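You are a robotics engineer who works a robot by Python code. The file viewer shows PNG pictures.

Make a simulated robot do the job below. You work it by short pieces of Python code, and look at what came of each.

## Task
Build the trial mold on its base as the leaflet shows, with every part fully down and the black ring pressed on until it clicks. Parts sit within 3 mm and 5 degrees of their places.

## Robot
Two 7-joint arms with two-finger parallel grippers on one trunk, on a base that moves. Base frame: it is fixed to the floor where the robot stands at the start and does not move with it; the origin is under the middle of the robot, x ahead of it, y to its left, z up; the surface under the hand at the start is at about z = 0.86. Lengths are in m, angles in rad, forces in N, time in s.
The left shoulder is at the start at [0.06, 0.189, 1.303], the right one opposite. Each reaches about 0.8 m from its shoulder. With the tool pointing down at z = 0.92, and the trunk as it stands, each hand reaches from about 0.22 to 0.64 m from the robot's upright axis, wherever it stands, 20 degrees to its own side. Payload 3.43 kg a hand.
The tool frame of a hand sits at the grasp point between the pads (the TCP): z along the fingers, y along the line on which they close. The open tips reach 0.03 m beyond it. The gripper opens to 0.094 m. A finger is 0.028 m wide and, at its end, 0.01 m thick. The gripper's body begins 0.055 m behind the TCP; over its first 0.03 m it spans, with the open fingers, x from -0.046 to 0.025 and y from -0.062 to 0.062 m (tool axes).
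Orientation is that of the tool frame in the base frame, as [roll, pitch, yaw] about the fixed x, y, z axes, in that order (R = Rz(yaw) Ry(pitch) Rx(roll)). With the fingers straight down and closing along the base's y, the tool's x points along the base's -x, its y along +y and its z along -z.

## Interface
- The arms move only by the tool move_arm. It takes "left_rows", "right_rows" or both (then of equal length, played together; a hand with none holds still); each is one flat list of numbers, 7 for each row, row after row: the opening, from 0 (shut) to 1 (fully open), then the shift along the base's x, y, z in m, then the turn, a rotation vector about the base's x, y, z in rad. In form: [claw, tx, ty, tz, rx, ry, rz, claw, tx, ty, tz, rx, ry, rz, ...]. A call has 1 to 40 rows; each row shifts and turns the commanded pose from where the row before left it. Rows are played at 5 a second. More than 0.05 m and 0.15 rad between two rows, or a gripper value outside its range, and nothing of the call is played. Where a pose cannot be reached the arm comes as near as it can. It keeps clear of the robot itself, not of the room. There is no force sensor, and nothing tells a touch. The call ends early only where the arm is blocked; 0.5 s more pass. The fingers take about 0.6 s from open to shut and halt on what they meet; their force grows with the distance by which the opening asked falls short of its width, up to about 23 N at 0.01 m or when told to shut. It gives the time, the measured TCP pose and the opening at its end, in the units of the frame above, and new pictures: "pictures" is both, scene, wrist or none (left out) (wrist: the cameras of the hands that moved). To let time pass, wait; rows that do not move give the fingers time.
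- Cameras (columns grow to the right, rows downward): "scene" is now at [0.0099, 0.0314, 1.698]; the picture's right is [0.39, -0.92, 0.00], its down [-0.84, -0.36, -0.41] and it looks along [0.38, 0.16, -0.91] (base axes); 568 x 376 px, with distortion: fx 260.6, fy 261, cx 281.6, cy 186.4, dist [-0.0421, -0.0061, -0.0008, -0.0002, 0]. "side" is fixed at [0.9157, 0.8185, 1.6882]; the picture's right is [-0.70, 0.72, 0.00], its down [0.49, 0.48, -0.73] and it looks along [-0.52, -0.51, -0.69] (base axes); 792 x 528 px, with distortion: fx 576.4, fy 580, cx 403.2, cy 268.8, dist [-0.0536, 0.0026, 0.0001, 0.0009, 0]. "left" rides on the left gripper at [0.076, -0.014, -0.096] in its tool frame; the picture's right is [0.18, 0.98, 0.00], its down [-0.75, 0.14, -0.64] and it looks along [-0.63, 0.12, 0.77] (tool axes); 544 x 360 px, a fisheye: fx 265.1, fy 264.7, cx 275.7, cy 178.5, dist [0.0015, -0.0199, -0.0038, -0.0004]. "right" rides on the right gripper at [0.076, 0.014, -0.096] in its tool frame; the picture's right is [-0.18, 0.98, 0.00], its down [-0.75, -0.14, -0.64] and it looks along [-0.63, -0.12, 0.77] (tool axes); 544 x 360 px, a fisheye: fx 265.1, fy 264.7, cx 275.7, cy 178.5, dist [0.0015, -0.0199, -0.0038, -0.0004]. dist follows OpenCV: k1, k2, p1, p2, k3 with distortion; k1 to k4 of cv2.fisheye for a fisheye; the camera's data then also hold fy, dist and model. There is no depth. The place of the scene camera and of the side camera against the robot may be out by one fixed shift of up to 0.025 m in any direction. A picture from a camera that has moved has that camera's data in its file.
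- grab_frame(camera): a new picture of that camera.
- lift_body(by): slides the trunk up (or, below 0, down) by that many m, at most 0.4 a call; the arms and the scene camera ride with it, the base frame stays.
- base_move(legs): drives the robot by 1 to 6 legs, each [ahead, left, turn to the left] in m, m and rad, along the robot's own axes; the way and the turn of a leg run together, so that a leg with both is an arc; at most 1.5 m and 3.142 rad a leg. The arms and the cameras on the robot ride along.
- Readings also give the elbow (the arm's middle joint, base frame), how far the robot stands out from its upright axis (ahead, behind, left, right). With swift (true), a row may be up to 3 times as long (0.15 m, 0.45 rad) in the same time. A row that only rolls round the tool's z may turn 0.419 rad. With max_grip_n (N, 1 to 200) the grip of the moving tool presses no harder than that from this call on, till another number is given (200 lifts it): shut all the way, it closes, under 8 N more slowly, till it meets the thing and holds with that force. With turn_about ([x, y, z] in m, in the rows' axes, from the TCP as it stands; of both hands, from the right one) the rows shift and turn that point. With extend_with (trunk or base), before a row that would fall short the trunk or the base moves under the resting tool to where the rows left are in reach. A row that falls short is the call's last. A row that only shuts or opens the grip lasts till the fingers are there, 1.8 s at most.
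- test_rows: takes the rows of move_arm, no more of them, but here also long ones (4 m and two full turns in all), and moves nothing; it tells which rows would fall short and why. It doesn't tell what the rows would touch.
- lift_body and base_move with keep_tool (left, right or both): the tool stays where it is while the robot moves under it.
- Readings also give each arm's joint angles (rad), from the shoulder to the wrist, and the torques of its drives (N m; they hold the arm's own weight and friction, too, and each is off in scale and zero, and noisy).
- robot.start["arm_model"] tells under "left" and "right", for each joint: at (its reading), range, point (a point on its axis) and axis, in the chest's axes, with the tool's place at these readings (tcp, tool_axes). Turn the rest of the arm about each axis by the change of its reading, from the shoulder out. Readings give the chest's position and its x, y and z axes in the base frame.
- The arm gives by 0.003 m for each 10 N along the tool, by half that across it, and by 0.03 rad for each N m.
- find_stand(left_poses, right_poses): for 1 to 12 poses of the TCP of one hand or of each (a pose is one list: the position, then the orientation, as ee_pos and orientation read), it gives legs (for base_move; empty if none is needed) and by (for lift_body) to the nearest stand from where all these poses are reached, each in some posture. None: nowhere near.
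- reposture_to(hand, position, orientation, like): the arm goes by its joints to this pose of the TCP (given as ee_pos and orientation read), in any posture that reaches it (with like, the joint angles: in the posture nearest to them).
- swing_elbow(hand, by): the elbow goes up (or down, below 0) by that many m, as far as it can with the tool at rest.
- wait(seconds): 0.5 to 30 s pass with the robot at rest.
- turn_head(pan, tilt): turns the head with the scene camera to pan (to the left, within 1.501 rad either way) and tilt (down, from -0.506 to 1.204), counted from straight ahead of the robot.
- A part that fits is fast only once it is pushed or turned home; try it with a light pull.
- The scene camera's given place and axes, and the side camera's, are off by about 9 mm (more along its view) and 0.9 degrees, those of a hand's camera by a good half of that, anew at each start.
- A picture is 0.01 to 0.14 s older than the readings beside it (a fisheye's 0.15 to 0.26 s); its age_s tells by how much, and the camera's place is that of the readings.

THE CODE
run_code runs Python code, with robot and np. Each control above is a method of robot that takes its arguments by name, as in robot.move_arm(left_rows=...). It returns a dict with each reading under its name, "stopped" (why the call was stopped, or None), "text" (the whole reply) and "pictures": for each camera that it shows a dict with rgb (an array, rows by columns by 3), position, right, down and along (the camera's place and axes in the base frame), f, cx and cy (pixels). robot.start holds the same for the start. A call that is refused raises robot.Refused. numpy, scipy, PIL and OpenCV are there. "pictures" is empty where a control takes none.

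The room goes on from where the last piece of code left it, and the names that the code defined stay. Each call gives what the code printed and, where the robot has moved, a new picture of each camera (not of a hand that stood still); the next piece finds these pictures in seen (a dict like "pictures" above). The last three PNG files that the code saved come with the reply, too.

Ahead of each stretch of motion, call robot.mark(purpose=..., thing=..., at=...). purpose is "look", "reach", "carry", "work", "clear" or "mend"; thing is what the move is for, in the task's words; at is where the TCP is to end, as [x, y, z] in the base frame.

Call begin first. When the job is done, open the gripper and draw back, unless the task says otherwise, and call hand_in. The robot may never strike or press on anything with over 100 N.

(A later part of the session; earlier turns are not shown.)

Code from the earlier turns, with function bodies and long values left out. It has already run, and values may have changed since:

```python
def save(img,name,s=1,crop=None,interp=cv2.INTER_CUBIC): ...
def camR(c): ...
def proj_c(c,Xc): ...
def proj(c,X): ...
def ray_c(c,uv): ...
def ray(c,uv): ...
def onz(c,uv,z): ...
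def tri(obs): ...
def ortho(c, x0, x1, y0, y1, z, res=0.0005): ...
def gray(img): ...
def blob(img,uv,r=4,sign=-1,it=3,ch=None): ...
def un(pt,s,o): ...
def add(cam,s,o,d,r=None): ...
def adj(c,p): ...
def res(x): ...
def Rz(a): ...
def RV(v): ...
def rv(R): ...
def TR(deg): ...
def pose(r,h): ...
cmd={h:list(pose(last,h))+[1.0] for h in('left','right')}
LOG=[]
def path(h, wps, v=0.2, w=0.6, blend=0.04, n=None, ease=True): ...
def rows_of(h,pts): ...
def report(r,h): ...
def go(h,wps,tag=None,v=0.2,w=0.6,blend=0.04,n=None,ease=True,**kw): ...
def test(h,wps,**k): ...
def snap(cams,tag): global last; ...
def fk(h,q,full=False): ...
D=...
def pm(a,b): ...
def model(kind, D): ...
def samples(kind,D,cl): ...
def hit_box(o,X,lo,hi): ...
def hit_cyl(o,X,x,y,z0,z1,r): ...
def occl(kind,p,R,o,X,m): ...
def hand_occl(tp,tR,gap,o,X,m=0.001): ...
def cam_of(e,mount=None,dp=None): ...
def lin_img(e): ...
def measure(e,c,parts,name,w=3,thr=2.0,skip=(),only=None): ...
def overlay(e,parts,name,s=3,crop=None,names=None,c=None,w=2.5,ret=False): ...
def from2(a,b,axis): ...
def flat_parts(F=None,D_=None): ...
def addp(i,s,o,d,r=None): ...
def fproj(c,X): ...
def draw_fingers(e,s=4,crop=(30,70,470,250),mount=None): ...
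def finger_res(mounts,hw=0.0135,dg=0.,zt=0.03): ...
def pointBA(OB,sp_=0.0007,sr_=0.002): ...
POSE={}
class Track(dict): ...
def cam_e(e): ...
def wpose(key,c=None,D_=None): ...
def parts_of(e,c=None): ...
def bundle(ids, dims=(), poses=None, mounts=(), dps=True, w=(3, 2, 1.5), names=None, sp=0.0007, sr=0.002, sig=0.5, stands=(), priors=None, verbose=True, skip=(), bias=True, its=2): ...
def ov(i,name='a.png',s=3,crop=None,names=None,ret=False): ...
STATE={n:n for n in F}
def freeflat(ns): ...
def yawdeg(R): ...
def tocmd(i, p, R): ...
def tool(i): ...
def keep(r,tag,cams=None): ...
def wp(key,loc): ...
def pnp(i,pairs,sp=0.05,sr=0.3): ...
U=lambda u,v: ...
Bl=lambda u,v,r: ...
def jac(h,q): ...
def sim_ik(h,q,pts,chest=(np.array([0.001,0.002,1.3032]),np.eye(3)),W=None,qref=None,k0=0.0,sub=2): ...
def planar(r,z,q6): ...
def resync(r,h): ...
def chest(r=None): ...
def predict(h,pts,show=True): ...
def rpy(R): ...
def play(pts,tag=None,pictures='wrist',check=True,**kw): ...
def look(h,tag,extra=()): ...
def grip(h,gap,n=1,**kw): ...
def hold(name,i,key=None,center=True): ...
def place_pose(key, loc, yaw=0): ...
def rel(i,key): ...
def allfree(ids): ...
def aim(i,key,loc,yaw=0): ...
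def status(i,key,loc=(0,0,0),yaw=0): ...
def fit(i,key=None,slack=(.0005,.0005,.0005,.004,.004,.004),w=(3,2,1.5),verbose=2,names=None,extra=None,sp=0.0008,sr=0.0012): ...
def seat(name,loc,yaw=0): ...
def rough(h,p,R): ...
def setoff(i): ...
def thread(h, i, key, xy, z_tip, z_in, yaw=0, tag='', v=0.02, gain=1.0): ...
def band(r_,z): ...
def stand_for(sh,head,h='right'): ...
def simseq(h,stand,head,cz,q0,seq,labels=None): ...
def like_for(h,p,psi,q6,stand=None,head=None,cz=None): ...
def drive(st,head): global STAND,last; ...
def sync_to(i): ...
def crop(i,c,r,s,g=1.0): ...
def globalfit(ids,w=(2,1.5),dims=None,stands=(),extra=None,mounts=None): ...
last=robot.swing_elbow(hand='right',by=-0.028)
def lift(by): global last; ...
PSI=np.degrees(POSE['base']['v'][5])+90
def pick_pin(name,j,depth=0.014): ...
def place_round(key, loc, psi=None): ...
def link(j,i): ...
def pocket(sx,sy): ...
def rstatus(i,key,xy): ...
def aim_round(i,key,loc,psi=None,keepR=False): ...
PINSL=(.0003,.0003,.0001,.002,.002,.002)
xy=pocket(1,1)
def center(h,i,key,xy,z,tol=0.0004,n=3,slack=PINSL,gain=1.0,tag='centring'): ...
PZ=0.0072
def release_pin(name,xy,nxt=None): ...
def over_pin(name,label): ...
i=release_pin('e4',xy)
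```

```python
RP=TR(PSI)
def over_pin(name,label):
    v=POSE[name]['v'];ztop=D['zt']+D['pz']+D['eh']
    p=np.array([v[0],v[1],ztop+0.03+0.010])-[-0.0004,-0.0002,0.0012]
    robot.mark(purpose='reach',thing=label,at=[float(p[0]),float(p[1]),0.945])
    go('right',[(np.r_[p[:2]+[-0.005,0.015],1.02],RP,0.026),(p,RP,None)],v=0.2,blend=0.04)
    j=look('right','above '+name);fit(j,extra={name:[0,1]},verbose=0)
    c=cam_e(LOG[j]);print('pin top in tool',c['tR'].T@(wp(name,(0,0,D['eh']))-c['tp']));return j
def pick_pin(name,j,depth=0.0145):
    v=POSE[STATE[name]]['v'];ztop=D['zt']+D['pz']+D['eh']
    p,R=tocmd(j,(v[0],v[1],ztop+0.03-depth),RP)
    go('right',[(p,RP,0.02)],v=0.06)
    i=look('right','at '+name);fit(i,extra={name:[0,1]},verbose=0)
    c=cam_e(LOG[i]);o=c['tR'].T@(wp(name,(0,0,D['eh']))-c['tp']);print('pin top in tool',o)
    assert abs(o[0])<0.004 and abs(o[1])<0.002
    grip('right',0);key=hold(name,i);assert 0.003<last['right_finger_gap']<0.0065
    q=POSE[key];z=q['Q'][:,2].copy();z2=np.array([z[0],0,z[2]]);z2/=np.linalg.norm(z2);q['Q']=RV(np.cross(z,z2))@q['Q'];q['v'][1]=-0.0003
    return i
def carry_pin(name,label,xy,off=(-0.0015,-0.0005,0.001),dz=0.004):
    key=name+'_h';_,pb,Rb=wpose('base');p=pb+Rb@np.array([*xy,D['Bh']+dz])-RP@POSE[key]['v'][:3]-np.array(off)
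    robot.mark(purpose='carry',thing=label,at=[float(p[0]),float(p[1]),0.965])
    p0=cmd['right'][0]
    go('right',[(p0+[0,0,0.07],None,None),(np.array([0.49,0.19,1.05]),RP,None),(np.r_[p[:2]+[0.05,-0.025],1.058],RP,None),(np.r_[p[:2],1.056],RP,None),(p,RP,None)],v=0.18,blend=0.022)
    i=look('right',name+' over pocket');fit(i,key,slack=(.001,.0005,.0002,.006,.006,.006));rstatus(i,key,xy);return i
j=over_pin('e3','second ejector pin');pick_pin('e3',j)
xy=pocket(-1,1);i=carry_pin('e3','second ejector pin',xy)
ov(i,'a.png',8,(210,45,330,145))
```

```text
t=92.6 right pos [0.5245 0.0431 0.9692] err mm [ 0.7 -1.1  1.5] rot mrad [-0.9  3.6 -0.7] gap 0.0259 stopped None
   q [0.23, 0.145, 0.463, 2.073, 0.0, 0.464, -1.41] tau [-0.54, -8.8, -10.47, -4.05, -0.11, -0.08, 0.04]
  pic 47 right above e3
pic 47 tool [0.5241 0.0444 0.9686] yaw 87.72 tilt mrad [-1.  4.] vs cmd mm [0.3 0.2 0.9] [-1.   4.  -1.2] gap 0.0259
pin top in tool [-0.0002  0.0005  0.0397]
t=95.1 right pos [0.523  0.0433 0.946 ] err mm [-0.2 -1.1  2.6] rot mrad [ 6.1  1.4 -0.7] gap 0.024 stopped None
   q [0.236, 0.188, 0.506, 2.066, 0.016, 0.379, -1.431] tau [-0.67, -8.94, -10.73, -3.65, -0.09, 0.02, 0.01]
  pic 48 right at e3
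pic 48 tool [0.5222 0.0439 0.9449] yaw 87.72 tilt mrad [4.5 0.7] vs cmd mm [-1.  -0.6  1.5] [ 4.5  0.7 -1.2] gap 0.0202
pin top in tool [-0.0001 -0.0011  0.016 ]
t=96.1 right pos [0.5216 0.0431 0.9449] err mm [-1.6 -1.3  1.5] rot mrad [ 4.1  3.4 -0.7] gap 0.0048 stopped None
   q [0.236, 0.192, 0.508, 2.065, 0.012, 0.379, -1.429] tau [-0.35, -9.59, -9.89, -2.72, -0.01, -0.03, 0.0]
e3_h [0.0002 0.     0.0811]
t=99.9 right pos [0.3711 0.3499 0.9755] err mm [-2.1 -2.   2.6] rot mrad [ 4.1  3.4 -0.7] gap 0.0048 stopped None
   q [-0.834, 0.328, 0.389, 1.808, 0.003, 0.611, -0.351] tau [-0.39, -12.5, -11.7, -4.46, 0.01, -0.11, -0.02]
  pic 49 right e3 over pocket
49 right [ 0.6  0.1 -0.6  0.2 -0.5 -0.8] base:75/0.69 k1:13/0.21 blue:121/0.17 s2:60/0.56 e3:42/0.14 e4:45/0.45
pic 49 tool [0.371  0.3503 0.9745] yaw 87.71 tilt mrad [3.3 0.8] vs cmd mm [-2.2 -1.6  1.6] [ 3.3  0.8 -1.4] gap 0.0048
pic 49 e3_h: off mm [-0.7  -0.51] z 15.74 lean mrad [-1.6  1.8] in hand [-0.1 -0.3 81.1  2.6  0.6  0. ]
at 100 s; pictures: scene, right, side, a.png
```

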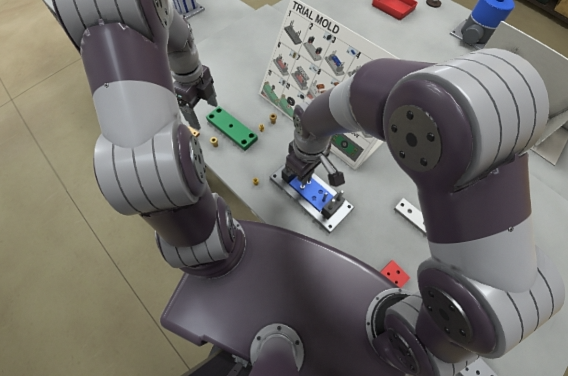

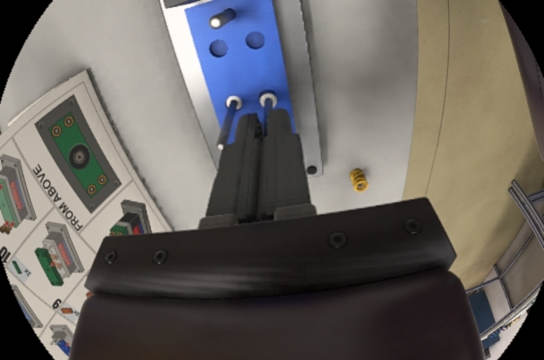

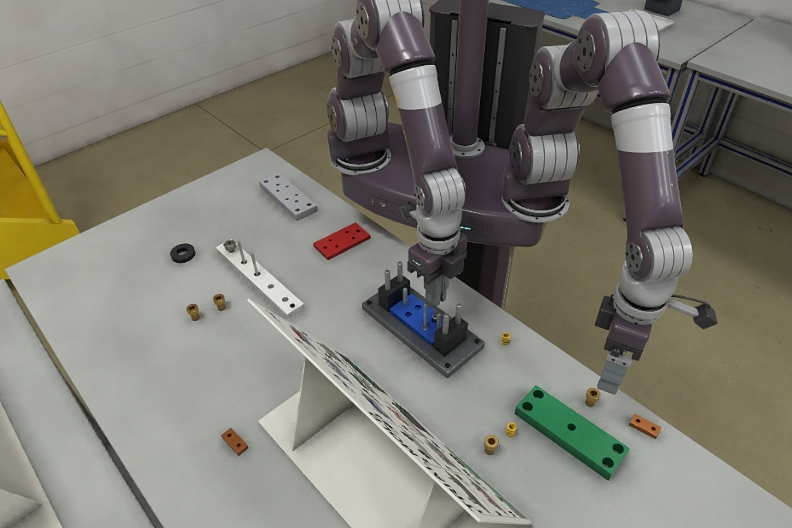

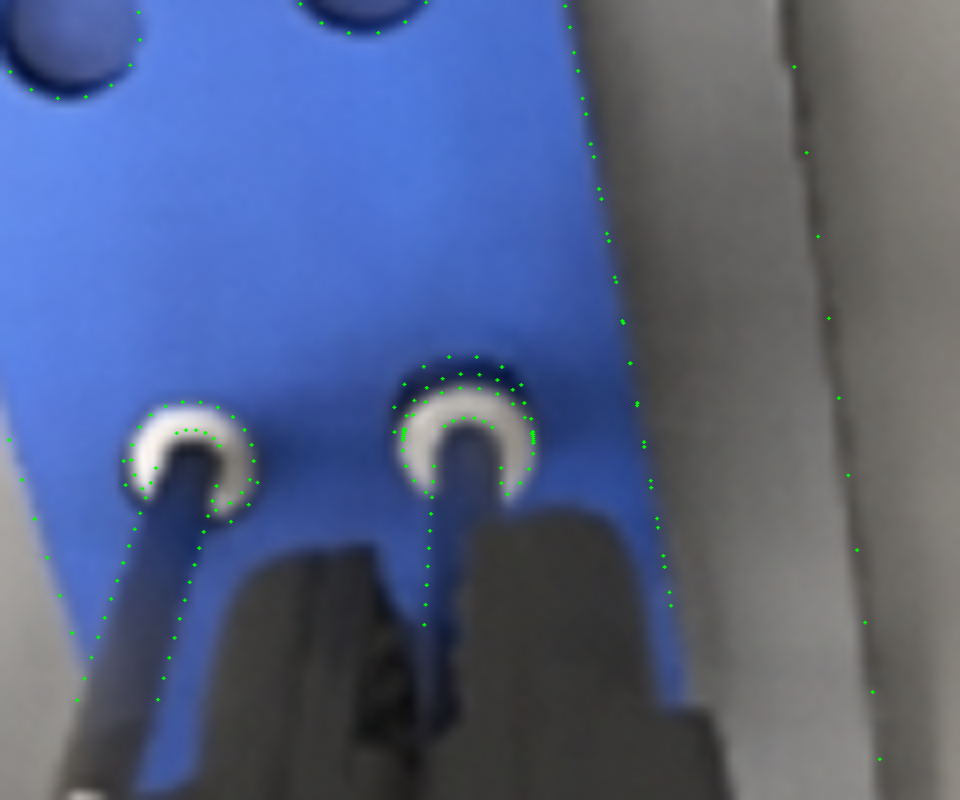

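```python
def insert_pin(name,i,xy):
    key=name+'_h';robot.mark(purpose='work',thing='ejector pin into its pocket',at=list(map(float,cmd['right'][0]-[0,0,0.008])))
    i=center('right',i,key,xy,D['Bh']+0.0018,tol=0.00045,gain=0.85)
    p_,_=rel(i,key)
    if np.hypot(*(p_[:2]-xy))>0.0006: print('not centred');return i,False
    d=wpose('base')[2]@np.r_[(xy-p_[:2])*0.5,0.0068-p_[2]]
    go('right',[(cmd['right'][0]+d,None,None)],n=3,ease=False)
    i=look('right',name+' in');fit(i,key,slack=(.0005,.0005,.0003,.004,.004,.004),verbose=0);p_,_=rstatus(i,key,xy)
    return i,p_[2]<0.0085
i,ok=insert_pin('e3',49,xy)
save(LOG[i]['rgb'],'a.png',8,(210,65,310,135))
```

```text
t=101.1 right pos [0.3729 0.3513 0.9713] err mm [-0.9 -1.   0.9] rot mrad [ 4.1  3.4 -0.7] gap 0.0048 stopped None
   q [-0.833, 0.339, 0.391, 1.801, 0.005, 0.606, -0.353] tau [-0.31, -12.76, -11.73, -4.44, 0.01, -0.13, -0.02]
  pic 50 right centring
pic 50 tool [0.3721 0.3515 0.971 ] yaw 87.71 tilt mrad [2.9 1.2] vs cmd mm [-1.7 -0.8  0.6] [ 2.9  1.2 -1.4] gap 0.0048
pic 50 e3_h: off mm [0.33 0.7 ] z 12.24 lean mrad [-1.5  2.3] in hand [-0.2 -0.3 81.1  2.8  0.7  0. ]
t=102.3 right pos [0.3733 0.351  0.9717] err mm [-0.2 -0.7  0.7] rot mrad [ 4.1  3.4 -0.7] gap 0.0048 stopped None
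   q [-0.831, 0.337, 0.391, 1.801, 0.005, 0.607, -0.354] tau [-0.26, -12.39, -12.22, -4.8, -0.02, 0.0, -0.01]
  pic 51 right centring
pic 51 tool [0.3726 0.3513 0.9711] yaw 87.73 tilt mrad [2.8 1.1] vs cmd mm [-0.9 -0.4  0.1] [ 2.8  1.1 -1. ] gap 0.0048
pic 51 e3_h: off mm [0.85 0.58] z 12.35 lean mrad [-1.8  2.5] in hand [-0.1 -0.3 81.1  3.1  0.7  0. ]
t=103.3 right pos [0.3718 0.3495 0.9719] err mm [-1.  -1.7  0.5] rot mrad [ 4.1  3.4 -0.7] gap 0.0048 stopped None
   q [-0.831, 0.333, 0.393, 1.806, 0.005, 0.606, -0.354] tau [-0.26, -11.53, -12.28, -5.12, -0.02, 0.06, 0.0]
  pic 52 right centring
pic 52 tool [0.3725 0.3504 0.972 ] yaw 87.67 tilt mrad [3.5 1.9] vs cmd mm [-0.3 -0.8  0.6] [ 3.5  1.9 -2.2] gap 0.0048
pic 52 e3_h: off mm [ 0.64 -0.27] z 13.23 lean mrad [-1.3  1.9] in hand [-0.2 -0.3 81.1  3.3  0.8  0. ]
not centred
at 104 s; pictures: scene, right, side, a.png
```

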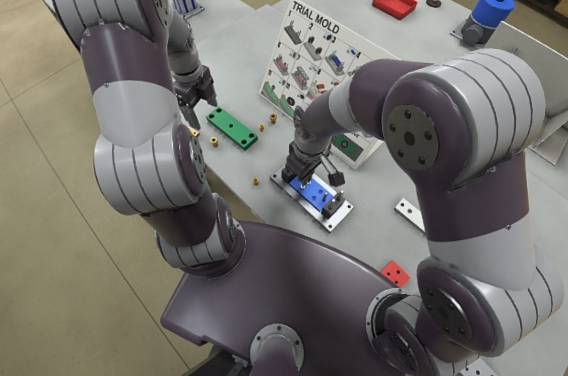

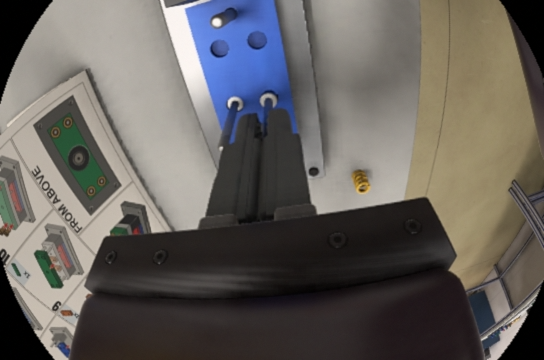

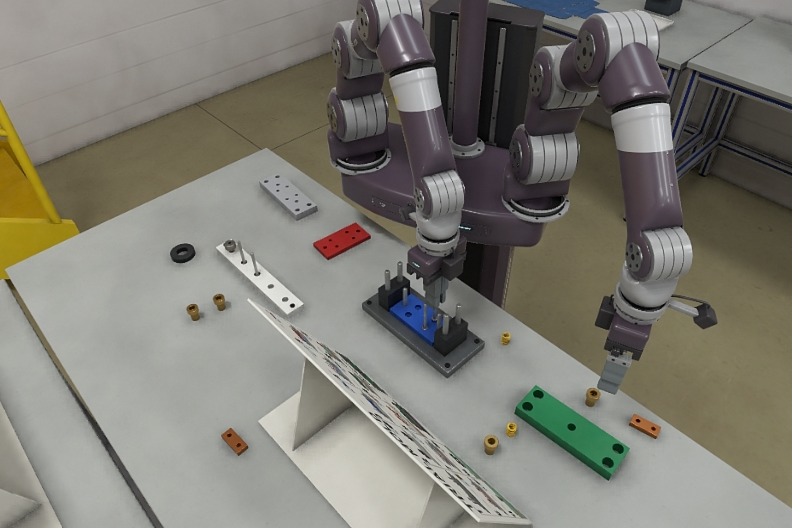

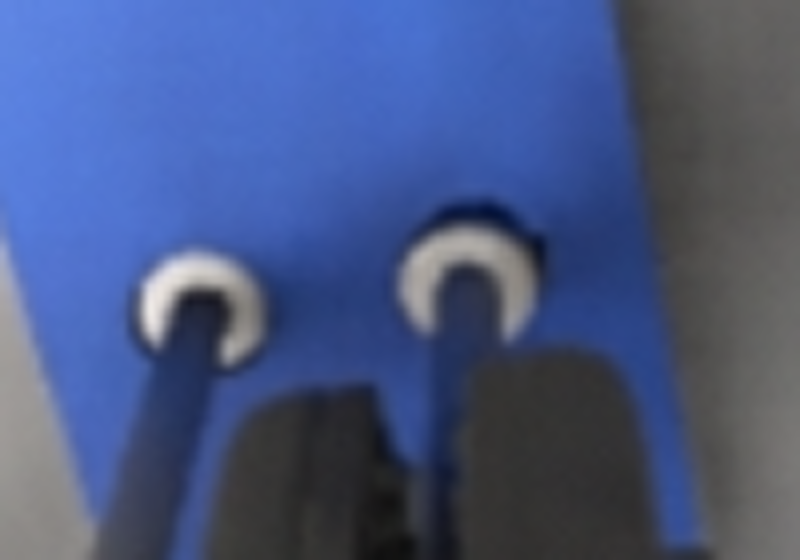

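```python
r=go('right',[(cmd['right'][0]+[-0.0003,0.0002,-0.0062],None,None)],n=3,ease=False)
i=look('right','e3 in');fit(i,'e3_h',slack=(.0005,.0005,.0003,.004,.004,.004));rstatus(i,'e3_h',xy)
save(LOG[i]['rgb'],'a.png',8,(210,65,310,135))
```

```text
t=104.8 right pos [0.3725 0.35   0.9654] err mm [ 0.  -1.4  0.2] rot mrad [ 4.1  3.4 -0.7] gap 0.0048 stopped None
   q [-0.833, 0.347, 0.4, 1.801, 0.005, 0.588, -0.354] tau [-0.23, -12.73, -11.91, -4.25, -0.04, -0.09, -0.01]
  pic 53 right e3 in
53 right [-0.8  0.3 -0.6  0.  -0.4 -0.7] base:76/0.80 k1:11/0.12 blue:121/0.21 s2:49/0.36 e3:12/0.09 e4:40/0.39
pic 53 tool [0.3721 0.3508 0.965 ] yaw 87.81 tilt mrad [4.5 1.6] vs cmd mm [-0.4 -0.6 -0.2] [4.5 1.6 0.3] gap 0.0048
pic 53 e3_h: off mm [0.19 0.22] z 6.26 lean mrad [-1.9  0.9] in hand [-0.2 -0.2 81.1  3.7  0.9  0. ]
at 105 s; pictures: scene, right, side, a.png
```

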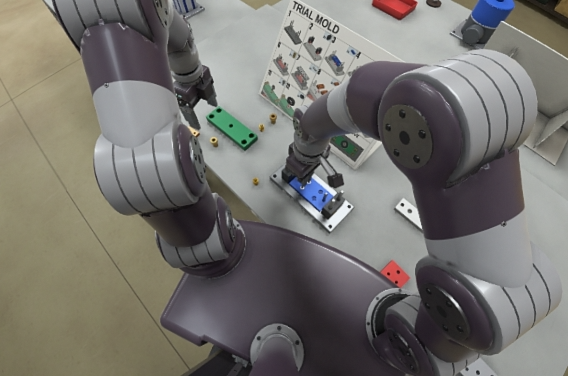

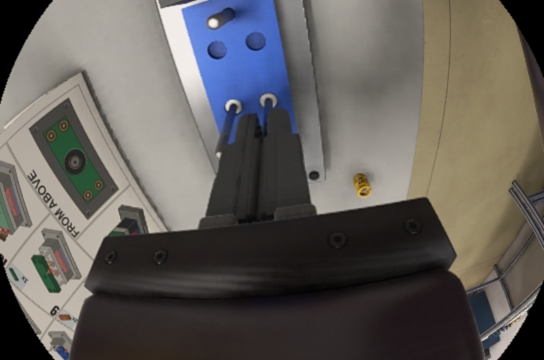

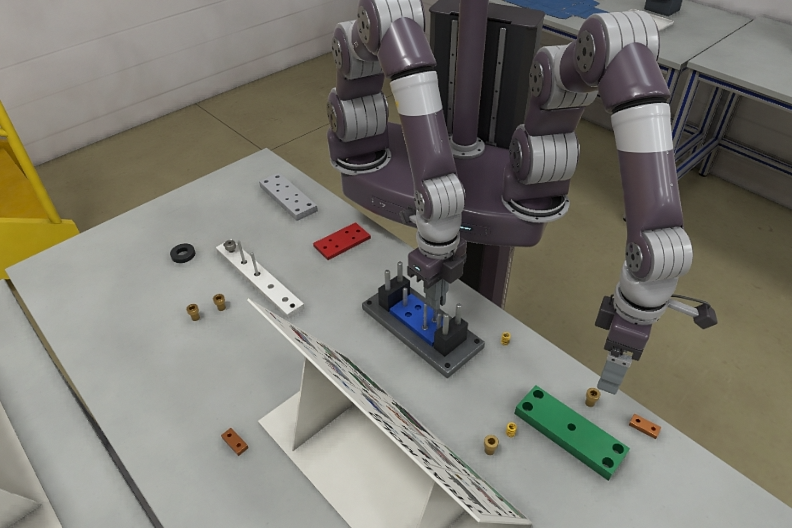

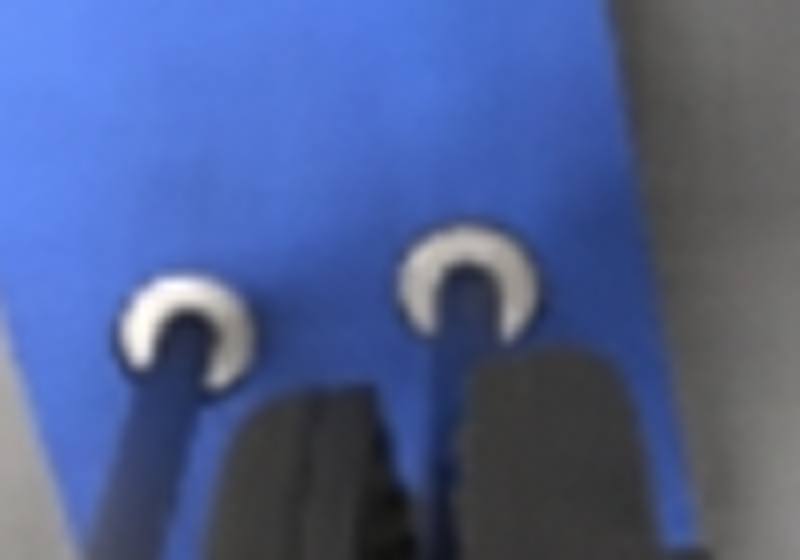

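```python
def next_pin(prev,xy,name,label):
    robot.mark(purpose='clear',thing='ejector pin',at=list(map(float,cmd['right'][0]+[0,0,0.06])))
    grip('right',0.015);seat(prev,(*xy,PZ))
    v=POSE[name]['v'];ztop=D['zt']+D['pz']+D['eh'];p0=cmd['right'][0]
    p=np.array([v[0],v[1],ztop+0.03+0.010])-[-0.0002,-0.0002,0.001]
    robot.mark(purpose='reach',thing=label,at=[float(p[0]),float(p[1]),0.945])
    go('right',[(p0+[0,0,0.035],None,None),(p0+[0,0,0.06],None,None),(np.r_[p[:2]+[-0.005,0.015],1.02],RP,0.022),(p,RP,None)],v=0.18,blend=0.03)
    j=look('right','above '+name);fit(j,extra={name:[0,1]},verbose=0)
    c=cam_e(LOG[j]);print('pin top in tool',c['tR'].T@(wp(name,(0,0,D['eh']))-c['tp']));return j
def pick_pin(name,j,depth=0.0145):
    v=POSE[STATE[name]]['v'];ztop=D['zt']+D['pz']+D['eh']
    p,R=tocmd(j,(v[0],v[1],ztop+0.03-depth),RP)
    go('right',[(p,RP,None)],v=0.06)
    i=look('right','at '+name);fit(i,extra={name:[0,1]},verbose=0)
    c=cam_e(LOG[i]);o=c['tR'].T@(wp(name,(0,0,D['eh']))-c['tp']);print('pin top in tool',o)
    assert abs(o[0])<0.004 and abs(o[1])<0.002
    grip('right',0);key=hold(name,i);assert 0.003<last['right_finger_gap']<0.0065
    q=POSE[key];z=q['Q'][:,2].copy();z2=np.array([z[0],0,z[2]]);z2/=np.linalg.norm(z2);q['Q']=RV(np.cross(z,z2))@q['Q'];q['v'][1]=-0.0003
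    return i
def still(t=0.5):
    global last
    last=robot.wait(seconds=t)
def look(h,tag,extra=(),t=0.5):
    still(t);return snap([h,*extra],tag)
j=next_pin('e3',xy,'e2','third ejector pin');pick_pin('e2',j)
xy=pocket(1,-1);i=carry_pin('e2','third ejector pin',xy,off=(-0.0010,-0.0008,0.001),dz=0.003)
i=look('right','e2 settle');fit(i,'e2_h',slack=PINSL);rstatus(i,'e2_h',xy)
ov(i,'a.png',8,(210,45,330,145))
```

```text
t=105.9 right pos [0.3726 0.3523 0.9656] err mm [0.1 0.9 0.4] rot mrad [ 2.   0.5 -2.7] gap 0.0147 stopped None
   q [-0.834, 0.349, 0.398, 1.799, 0.005, 0.593, -0.353] tau [-0.26, -12.4, -11.92, -4.49, -0.01, -0.07, -0.05]
t=110.3 right pos [ 0.5235 -0.0073  0.9669] err mm [ 1.9 -1.4 -1. ] rot mrad [ 0.1  2.6 -2.7] gap 0.0209 stopped None
   q [0.408, 0.148, 0.473, 2.08, 0.002, 0.445, -1.59] tau [-0.68, -9.7, -10.72, -3.85, -0.06, 0.07, 0.01]
  pic 54 right above e2
pic 54 tool [ 0.5233 -0.0071  0.9663] yaw 87.70 tilt mrad [0.  4.9] vs cmd mm [ 1.7 -1.1 -1.6] [ 0.   4.9 -1.7] gap 0.0209
pin top in tool [-0.0012  0.0015  0.0374]
t=111.9 right pos [ 0.5202 -0.0066  0.9462] err mm [ 0.2 -2.   0.2] rot mrad [ 0.1  2.6 -2.7] gap 0.0209 stopped None
   q [0.403, 0.187, 0.511, 2.075, 0.003, 0.372, -1.587] tau [0.09, -9.61, -10.15, -3.25, 0.03, -0.08, -0.01]
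  pic 55 right at e2
pic 55 tool [ 0.5207 -0.0054  0.9455] yaw 87.74 tilt mrad [2.5 5.1] vs cmd mm [ 0.8 -0.7 -0.4] [ 2.5  5.1 -0.9] gap 0.0209
pin top in tool [ 0.0006 -0.0011  0.0166]
t=113.6 right pos [ 0.5199 -0.0061  0.9465] err mm [-0.1 -1.5  0.5] rot mrad [-0.  -0.6 -2.7] gap 0.0048 stopped None
   q [0.4, 0.183, 0.511, 2.079, 0.002, 0.367, -1.583] tau [0.08, -8.64, -8.19, -1.3, 0.02, 0.69, -0.01]
e2_h [0.0008 0.     0.0817]
t=118.0 right pos [0.3968 0.3061 0.9714] err mm [-0.2 -1.6 -1. ] rot mrad [-0.8  4.6 -1.7] gap 0.0048 stopped None
   q [-0.712, 0.262, 0.424, 1.908, 0.009, 0.55, -0.476] tau [-0.13, -11.16, -11.55, -4.16, 0.02, 0.05, 0.01]
  pic 56 right e2 over pocket
56 right [-0.3  0.1 -0.6  0.2 -0.2 -0. ] base:140/0.43 k1:58/0.13 k2:6/0.59 blue:67/0.19 o1:66/0.21 e2:43/0.08 e3:16/0.18
pic 56 tool [0.3973 0.3066 0.9714] yaw 87.69 tilt mrad [-0.2  4.3] vs cmd mm [ 0.4 -1.1 -1. ] [-0.2  4.3 -1.9] gap 0.0048
pic 56 e2_h: off mm [ 0.9  -0.19] z 12.07 lean mrad [2.5 3. ] in hand [ 0.7 -0.2 81.7  1.8  0.3  0. ]
  pic 57 right e2 settle
57 right [-0.3 -0.1 -0.6  0.2 -0.2 -0.1] base:141/0.41 k1:57/0.19 k2:6/0.66 blue:66/0.18 o1:68/0.23 e2:43/0.07 e3:16/0.16
pic 57 tool [0.3973 0.3065 0.9714] yaw 87.66 tilt mrad [-0.5  4.3] vs cmd mm [ 0.4 -1.2 -1. ] [-0.5  4.3 -2.3] gap 0.0048
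pic 57 e2_h: off mm [ 0.9  -0.31] z 12.05 lean mrad [2.3 3.4] in hand [ 0.7 -0.2 81.7  1.9  0.4  0. ]
at 119 s; pictures: scene, right, side, a.png
```

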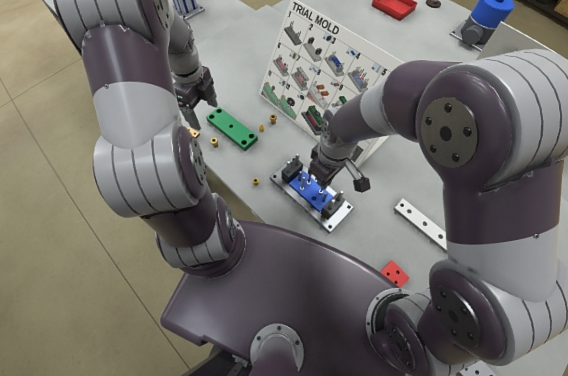

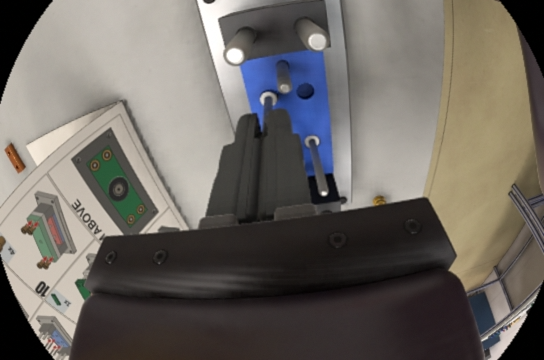

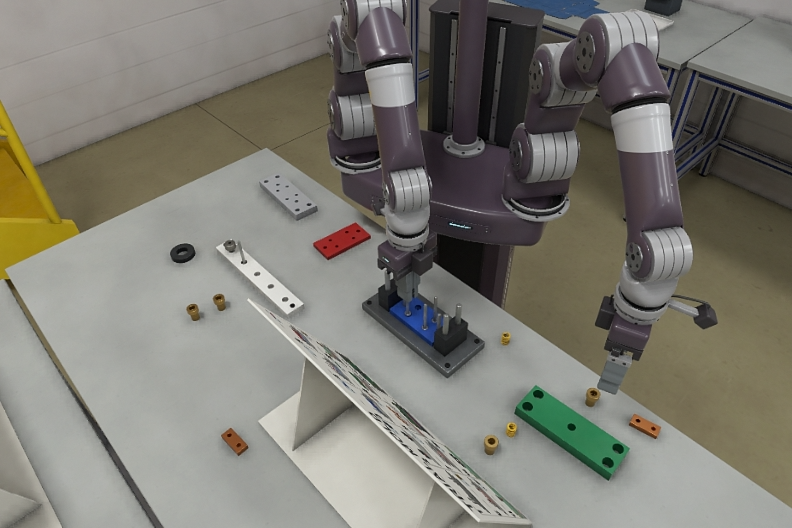

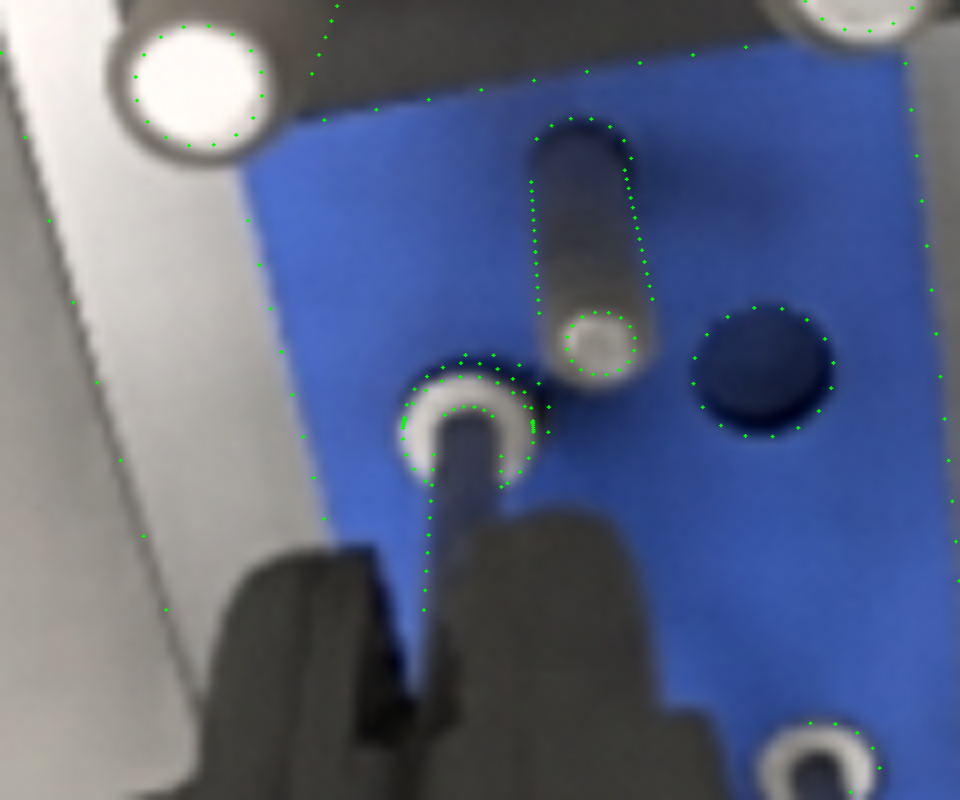

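```python
def insert_pin(name,i,xy):
    key=name+'_h';robot.mark(purpose='work',thing='ejector pin into its pocket',at=list(map(float,cmd['right'][0]-[0,0,0.006])))
    i=center('right',i,key,xy,D['Bh']+0.0015,tol=0.0006,gain=0.75,n=2)
    p_,_=rel(i,key)
    if np.hypot(*(p_[:2]-xy))>0.0007: print('not centred');return i,False
    d=wpose('base')[2]@np.r_[(xy-p_[:2])*0.5,0.0068-p_[2]]
    go('right',[(cmd['right'][0]+d,None,None)],n=3,ease=False)
    i=look('right',name+' in');fit(i,key,slack=(.0005,.0005,.0003,.004,.004,.004),verbose=0);p_,_=rstatus(i,key,xy)
    return i,p_[2]<0.0085
i,ok=insert_pin('e2',57,xy)
save(LOG[i]['rgb'],'a.png',8,(230,65,330,135))
```

```text
t=119.9 right pos [0.397  0.307  0.9713] err mm [ 0.7 -1.  -1.5] rot mrad [-2.9  2.7 -1.7] gap 0.0048 stopped None
   q [-0.716, 0.262, 0.424, 1.906, 0.007, 0.552, -0.469] tau [-0.79, -10.5, -11.8, -4.48, -0.08, 0.08, 0.02]
  pic 58 right centring
pic 58 tool [0.3963 0.3073 0.9717] yaw 87.67 tilt mrad [-0.7  4.2] vs cmd mm [ 0.  -0.7 -1.1] [-0.7  4.2 -2.1] gap 0.0048
pic 58 e2_h: off mm [-0.11  0.44] z 12.39 lean mrad [2.  3.6] in hand [ 0.7 -0.2 81.7  2.2  0.4  0. ]
t=121.2 right pos [0.3966 0.3065 0.9658] err mm [ 0.3 -1.3 -1.4] rot mrad [-0.8  4.6 -1.7] gap 0.0048 stopped None
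   q [-0.716, 0.271, 0.433, 1.906, 0.007, 0.534, -0.473] tau [-0.64, -11.7, -11.24, -4.02, 0.0, -0.1, 0.04]
  pic 59 right e2 in
pic 59 tool [0.3962 0.3068 0.9662] yaw 87.69 tilt mrad [-0.4  4.2] vs cmd mm [-0.1 -1.  -1. ] [-0.4  4.1 -1.8] gap 0.0048
pic 59 e2_h: off mm [-0.21 -0.08] z 6.88 lean mrad [1.6 3.5] in hand [ 0.7 -0.2 81.7  2.5  0.5  0. ]
at 122 s; pictures: scene, right, side, a.png
```

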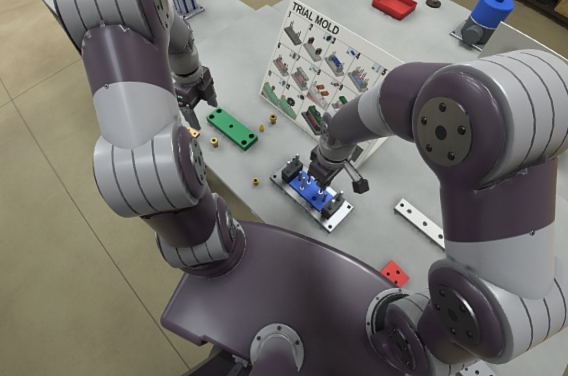

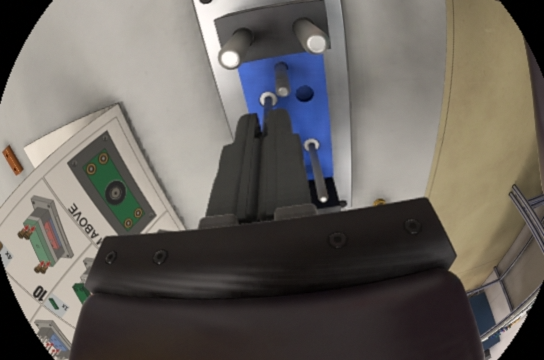

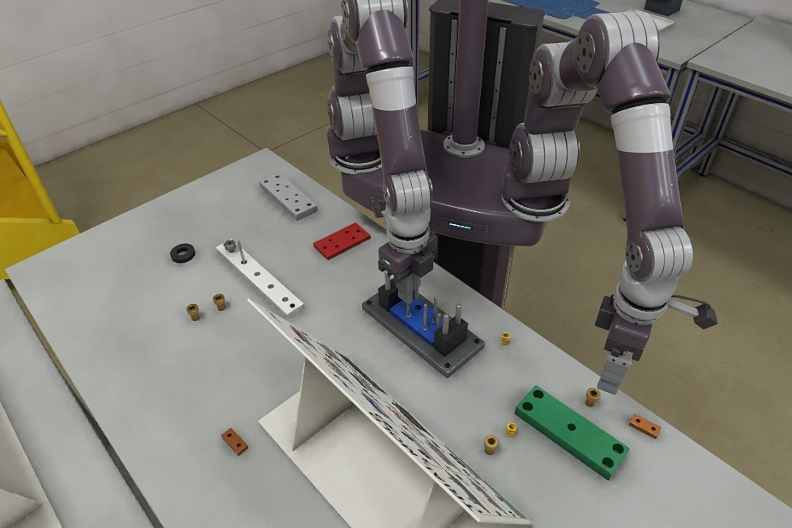

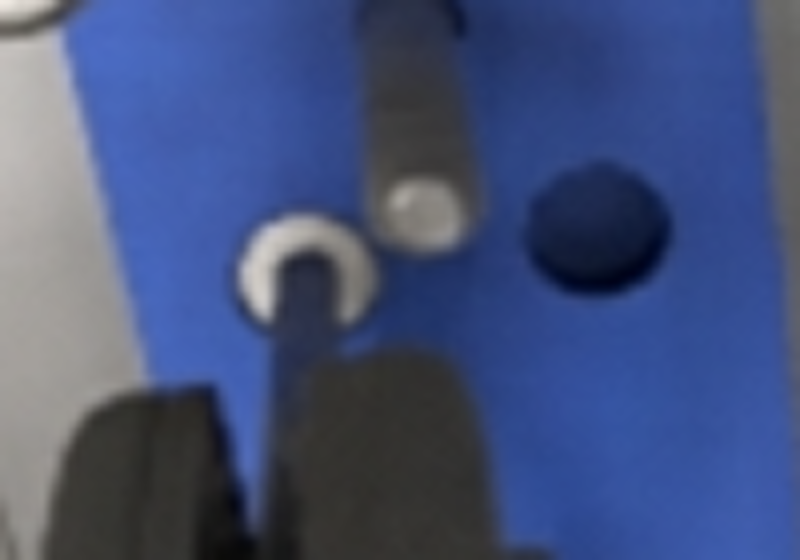

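```python
j=next_pin('e2',xy,'e1','fourth ejector pin');pick_pin('e1',j)
xy=pocket(-1,-1);i=carry_pin('e1','fourth ejector pin',xy,off=(-0.0004,-0.001,0.0),dz=0.003)
i,ok=insert_pin('e1',i,xy)
save(LOG[i]['rgb'],'a.png',6,(180,45,330,185))
```

```text
t=122.3 right pos [0.3963 0.3072 0.9674] err mm [-0.  -0.6  0.2] rot mrad [-2.8  4.7 -1.7] gap 0.0147 stopped None
   q [-0.717, 0.272, 0.431, 1.902, 0.007, 0.538, -0.469] tau [0.07, -11.5, -11.08, -3.93, 0.06, -0.11, -0.01]
t=126.3 right pos [ 0.5212 -0.0571  0.9668] err mm [ 1.6 -0.9 -1.1] rot mrad [6.1 1.4 2.3] gap 0.0217 stopped None
   q [0.578, 0.143, 0.496, 2.047, 0.012, 0.457, -1.777] tau [-0.38, -9.38, -10.62, -3.72, -0.05, -0.11, 0.0]
  pic 60 right above e1
pic 60 tool [ 0.5213 -0.0561  0.9662] yaw 88.07 tilt mrad [3.7 2.3] vs cmd mm [ 1.6  0.1 -1.7] [3.7 2.3 4.8] gap 0.0217
pin top in tool [-0.0008  0.0014  0.0374]
t=127.9 right pos [ 0.5186 -0.0566  0.9453] err mm [ 0.4 -1.4 -0.7] rot mrad [6.1 1.4 2.3] gap 0.0217 stopped None
   q [0.578, 0.182, 0.534, 2.042, 0.014, 0.386, -1.777] tau [-0.23, -10.04, -10.68, -3.19, -0.01, -0.14, -0.03]
  pic 61 right at e1
pic 61 tool [ 0.5184 -0.0553  0.9457] yaw 88.06 tilt mrad [3.6 2.3] vs cmd mm [ 0.2 -0.1 -0.3] [3.6 2.3 4.7] gap 0.0217
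pin top in tool [-0.0004 -0.0017  0.0168]
t=129.0 right pos [ 0.5191 -0.0569  0.945 ] err mm [ 0.9 -1.7 -1. ] rot mrad [6.1 1.4 2.3] gap 0.0049 stopped None
   q [0.578, 0.183, 0.534, 2.04, 0.014, 0.386, -1.777] tau [-0.15, -9.78, -9.97, -2.82, -0.01, -0.01, 0.0]
e1_h [-0.0002  0.      0.0819]
t=133.0 right pos [0.3725 0.3077 0.9725] err mm [ 2.2 -0.3 -1.1] rot mrad [0.1 1.6 5.3] gap 0.0049 stopped None
   q [-0.787, 0.213, 0.461, 1.934, 0.002, 0.534, -0.401] tau [-0.06, -11.0, -11.31, -3.87, 0.0, -0.11, -0.03]
  pic 62 right e1 over pocket
62 right [ 0.   0.2 -0.3  0.7 -0.4 -0.3] base:149/0.36 k1:102/0.21 blue:57/0.23 o1:28/0.31 e1:43/0.10 e2:26/0.20
pic 62 tool [0.3706 0.3074 0.9731] yaw 87.97 tilt mrad [-0.   0.4] vs cmd mm [ 0.3 -0.7 -0.5] [-0.   0.4  3.1] gap 0.0049
pic 62 e1_h: off mm [0.66 0.16] z 13.55 lean mrad [-1.4  3.9] in hand [ 0.  -0.3 81.9  1.7  0.3  0. ]
t=134.7 right pos [0.3721 0.3073 0.9722] err mm [ 2.2 -0.6 -0.7] rot mrad [-0.  -0.6  5.3] gap 0.0049 stopped None
   q [-0.787, 0.211, 0.461, 1.936, 0.002, 0.532, -0.401] tau [-0.03, -10.56, -11.34, -4.09, 0.01, 0.06, -0.02]
  pic 63 right centring
pic 63 tool [0.3702 0.307  0.9728] yaw 87.98 tilt mrad [1.1 1.4] vs cmd mm [ 0.3 -1.  -0.1] [1.1 1.4 3.2] gap 0.0049
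pic 63 e1_h: off mm [ 0.11 -0.17] z 13.22 lean mrad [-0.5  2.8] in hand [ 0.  -0.3 81.9  1.9  0.3  0. ]
t=136.0 right pos [0.3695 0.3064 0.9673] err mm [-0.3 -1.6  0.8] rot mrad [ 6.  -0.8  3.3] gap 0.0049 stopped None
   q [-0.787, 0.22, 0.473, 1.937, 0.005, 0.504, -0.403] tau [-0.26, -9.27, -10.48, -3.32, -0.14, 0.64, 0.04]
  pic 64 right e1 in
pic 64 tool [0.3695 0.3066 0.9661] yaw 88.04 tilt mrad [3.9 0.9] vs cmd mm [-0.3 -1.4 -0.4] [3.9 0.9 4.3] gap 0.0049
pic 64 e1_h: off mm [-0.56 -0.25] z 6.59 lean mrad [-1.1  0.1] in hand [ 0.  -0.3 81.9  2.1  0.4  0. ]
at 137 s; pictures: scene, right, side, a.png
```

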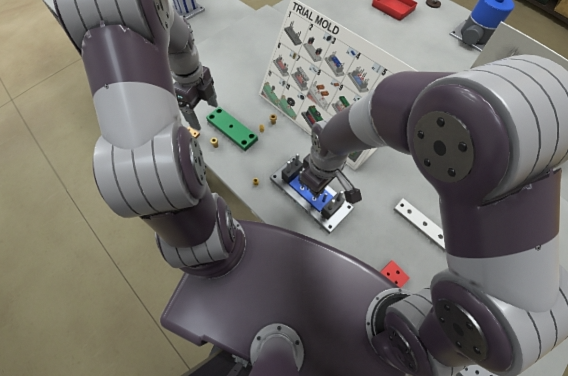

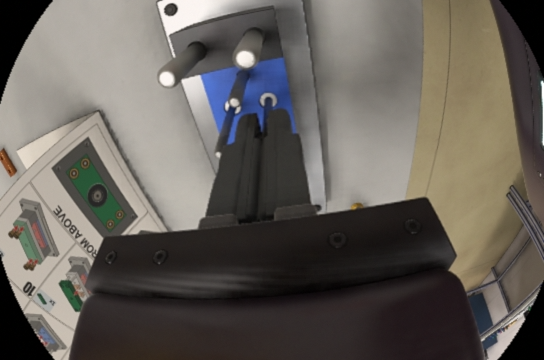

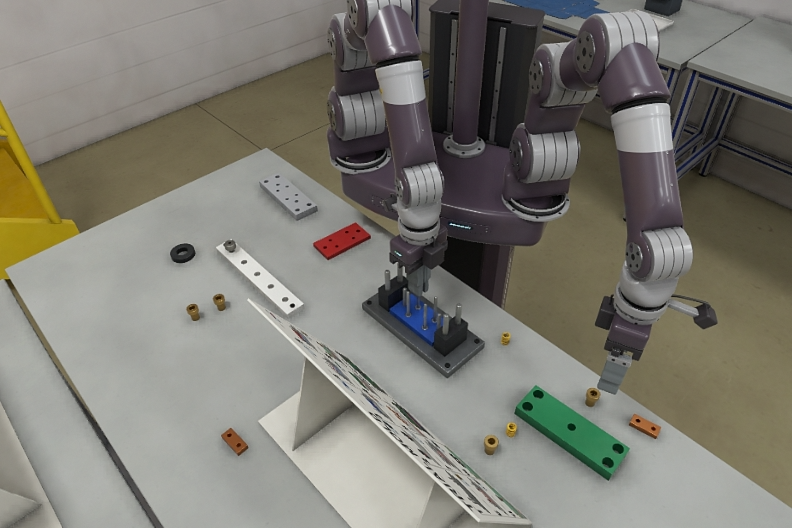

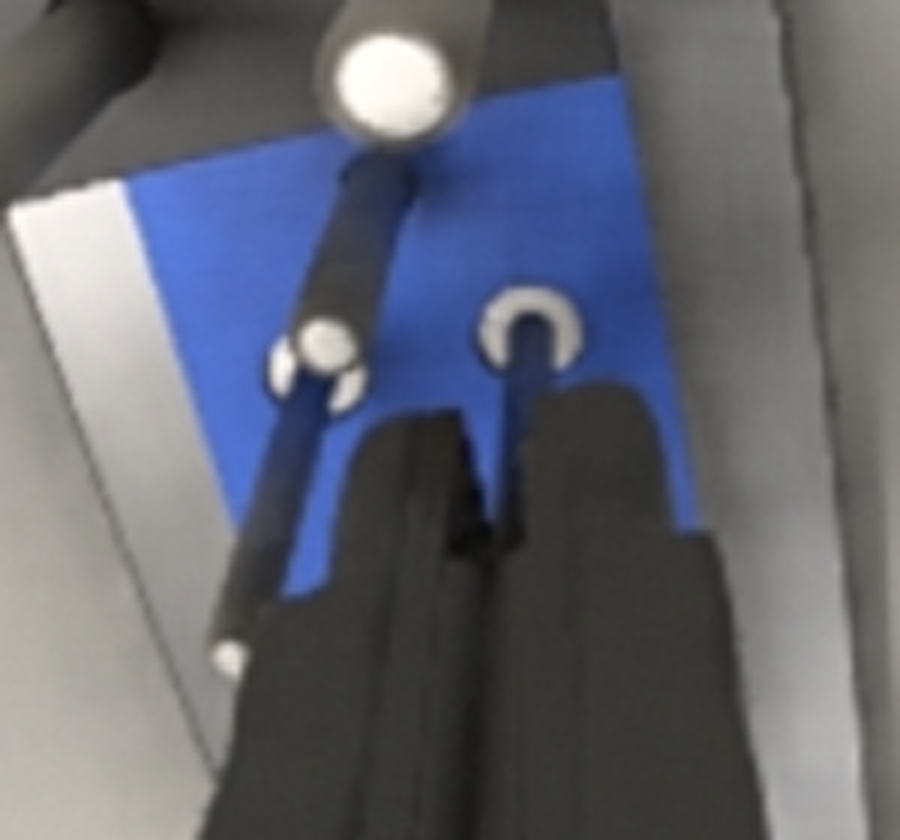

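```python
robot.mark(purpose='clear',thing='fourth ejector pin',at=[0.385,0.275,1.03])
grip('right',0.015);seat('e1',(*xy,PZ));p0=cmd['right'][0]
go('right',[(p0+[0,0,0.04],None,None),(np.array([0.385,0.29,1.03]),RP,0.078)],v=0.14,blend=0.012)
i,j=look('right','pins done',['side'])
for n,s in(('e4',(1,1)),('e3',(-1,1)),('e2',(1,-1)),('e1',(-1,-1))): POSE[n+'_m']['v'][:3]=[*pocket(*s),PZ]
ex={n+'_m':[0,1,2] for n in('e1','e2','e3','e4')}
sd=bundle([i,j],poses=ex,w=(2.5,2,1.5),verbose=2,sp=0.0008,sr=0.001)
for n in ex: print(n,(POSE[n]['v'][:3]*1e3).round(2))
ov(i,'a.png',6,(180,15,380,185))
print(np.degrees(POSE['red']['v'][5]),np.degrees(POSE['gray']['v'][5]),POSE['s1']['v'],POSE['s2']['v'])
sR=[('via',(0.34,0.12,1.0),20),('red',(0.3235,0.033,0.8915),-7.4),('up',(0.3235,0.033,0.99),-7.4),('mold',(0.384,0.329,1.02),87.7),('down',(0.384,0.329,0.92),87.7),('up',(0.384,0.329,1.02),87.7),('gray',(0.307,-0.184,0.97),83),('gray',(0.307,-0.184,0.893),83),('up',(0.307,-0.184,0.97),83),('mold',(0.384,0.329,1.025),87.7)]
sL=[('s2',(0.30,0.463,0.96),-92),('s2',(0.30,0.463,0.9),-92),('mold',(0.383,0.285,1.02),-92),('down',(0.383,0.285,0.94),-92),('up',(0.383,0.285,1.02),-92),('s1',(0.445,0.583,0.97),-92),('s1',(0.445,0.583,0.9),-92),('mold',(0.386,0.373,1.02),-92)]
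for cz in(1.15,):
    simseq('right',(-0.043,0.315),4,cz,last['right_joint angles'],sR);simseq('left',(-0.043,0.315),4,cz,last['left_joint angles'],sL)
```

```text
t=137.1 right pos [0.37   0.3044 0.9672] err mm [ 0.2 -3.6  0.7] rot mrad [4.1 1.4 3.3] gap 0.0145 stopped None
   q [-0.785, 0.22, 0.473, 1.937, 0.005, 0.508, -0.405] tau [-0.7, -10.04, -11.47, -4.48, -0.09, 0.08, 0.03]
t=138.5 right pos [0.3846 0.2887 1.0307] err mm [-0.4 -1.3  0.7] rot mrad [ 1.1  3.5 -3.7] gap 0.0775 stopped None
   q [-0.723, 0.086, 0.382, 1.97, 0.002, 0.703, -0.457] tau [-0.72, -8.92, -10.62, -5.1, -0.09, -0.11, 0.01]
  pic 65 right pins done
  pic 66 side pins done
65 right [-1.1 -1.1 -0.5 -0.7  0.   0.2] base:267/0.36 k1:82/0.28 k2:69/0.20 blue:119/0.28 o1:98/0.17 e1:48/0.21 e2:48/0.13 e3:48/0.29 e4:48/0.35
66 side [-0. -0.  0. -0.  0. -0.] base:337/0.31 k1:66/0.12 k2:79/0.22 red:218/0.07 blue:121/0.14 gray:281/0.09 green:203/0.11 o1:108/0.13 o2:111/0.12 rack:130/0.27 ring:60/0.06 u1:76/0.15 u2:77/0.15 u3:74/0.25 u4:76/0.13 s1:60/0.29 s2:60/0.33 e1:48/0.22 e2:48/0.15 e3:48/0.20 e4:48/0.23 spr:44/0.23
e1_m [-13.88 -22.65   6.04]
e2_m [ 12.2  -23.2    6.83]
e3_m [-13.29  21.65   5.79]
e4_m [12.27 20.76  7.08]
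82.63598404308713 -6.721158714633036 [0.4477 0.5862 0.     0.     0.     0.    ] [0.3025 0.4656 0.     0.     0.     0.    ]
via        [ 0.1   0.14  0.46  1.99 -0.    0.54 -0.38] J6 0.54..0.70 margin 0.26 err 0.0000
red        [ 0.39  0.39  0.62  1.9  -0.01  0.23 -0.18] J6 0.23..0.53 margin 0.43 err 0.0000
up         [ 0.39  0.16  0.48  1.99 -0.    0.51 -0.18] J6 0.25..0.51 margin 0.45 err 0.0000
mold       [-0.44  0.4   0.33  1.64 -0.    0.78 -1.02] J6 0.51..0.78 margin 0.18 err 0.0000
down       [-0.44  0.57  0.43  1.6  -0.    0.54 -1.02] J6 0.54..0.76 margin 0.20 err 0.0000
up         [-0.44  0.4   0.33  1.64 -0.    0.78 -1.02] J6 0.55..0.78 margin 0.18 err 0.0000
gray       [ 0.92  0.51  0.37  1.58 -0.    0.68 -2.29] J6 0.54..0.77 margin 0.19 err 0.0000
gray       [ 0.92  0.66  0.44  1.53 -0.    0.52 -2.29] J6 0.52..0.66 margin 0.30 err 0.0000
up         [ 0.92  0.51  0.37  1.58 -0.    0.68 -2.29] J6 0.53..0.68 margin 0.28 err 0.0000
mold       [-0.44  0.39  0.32  1.64 -0.    0.79 -1.02] J6 0.55..0.79 margin 0.17 err 0.0000
s2         [-0.21  0.06  0.76  1.86  0.    0.46 -1.46] J6 0.46..0.75 margin 0.21 err 0.0000
s2         [-0.21  0.21  0.85  1.79  0.    0.3  -1.47] J6 0.30..0.44 margin 0.39 err 0.0000
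mold       [-0.6   0.4   0.49  1.36  0.    0.89 -1.08] J6 0.31..0.89 margin 0.07 err 0.0000
down       [-0.6   0.53  0.57  1.33  0.    0.71 -1.08] J6 0.71..0.87 margin 0.09 err 0.0000
up         [-0.6   0.4   0.49  1.36  0.    0.89 -1.08] J6 0.72..0.89 margin 0.07 err 0.0000
s1         [ 0.1   0.51  0.53  1.31  0.    0.79 -1.78] J6 0.77..0.88 margin 0.08 err 0.0000
s1         [ 0.1   0.65  0.58  1.26  0.    0.65 -1.78] J6 0.65..0.78 margin 0.18 err 0.0000
mold       [-0.4   0.28  0.55  1.5   0.    0.82 -1.27] J6 0.65..0.82 margin 0.14 err 0.0000
at 139 s; pictures: scene, right, side, a.png
```

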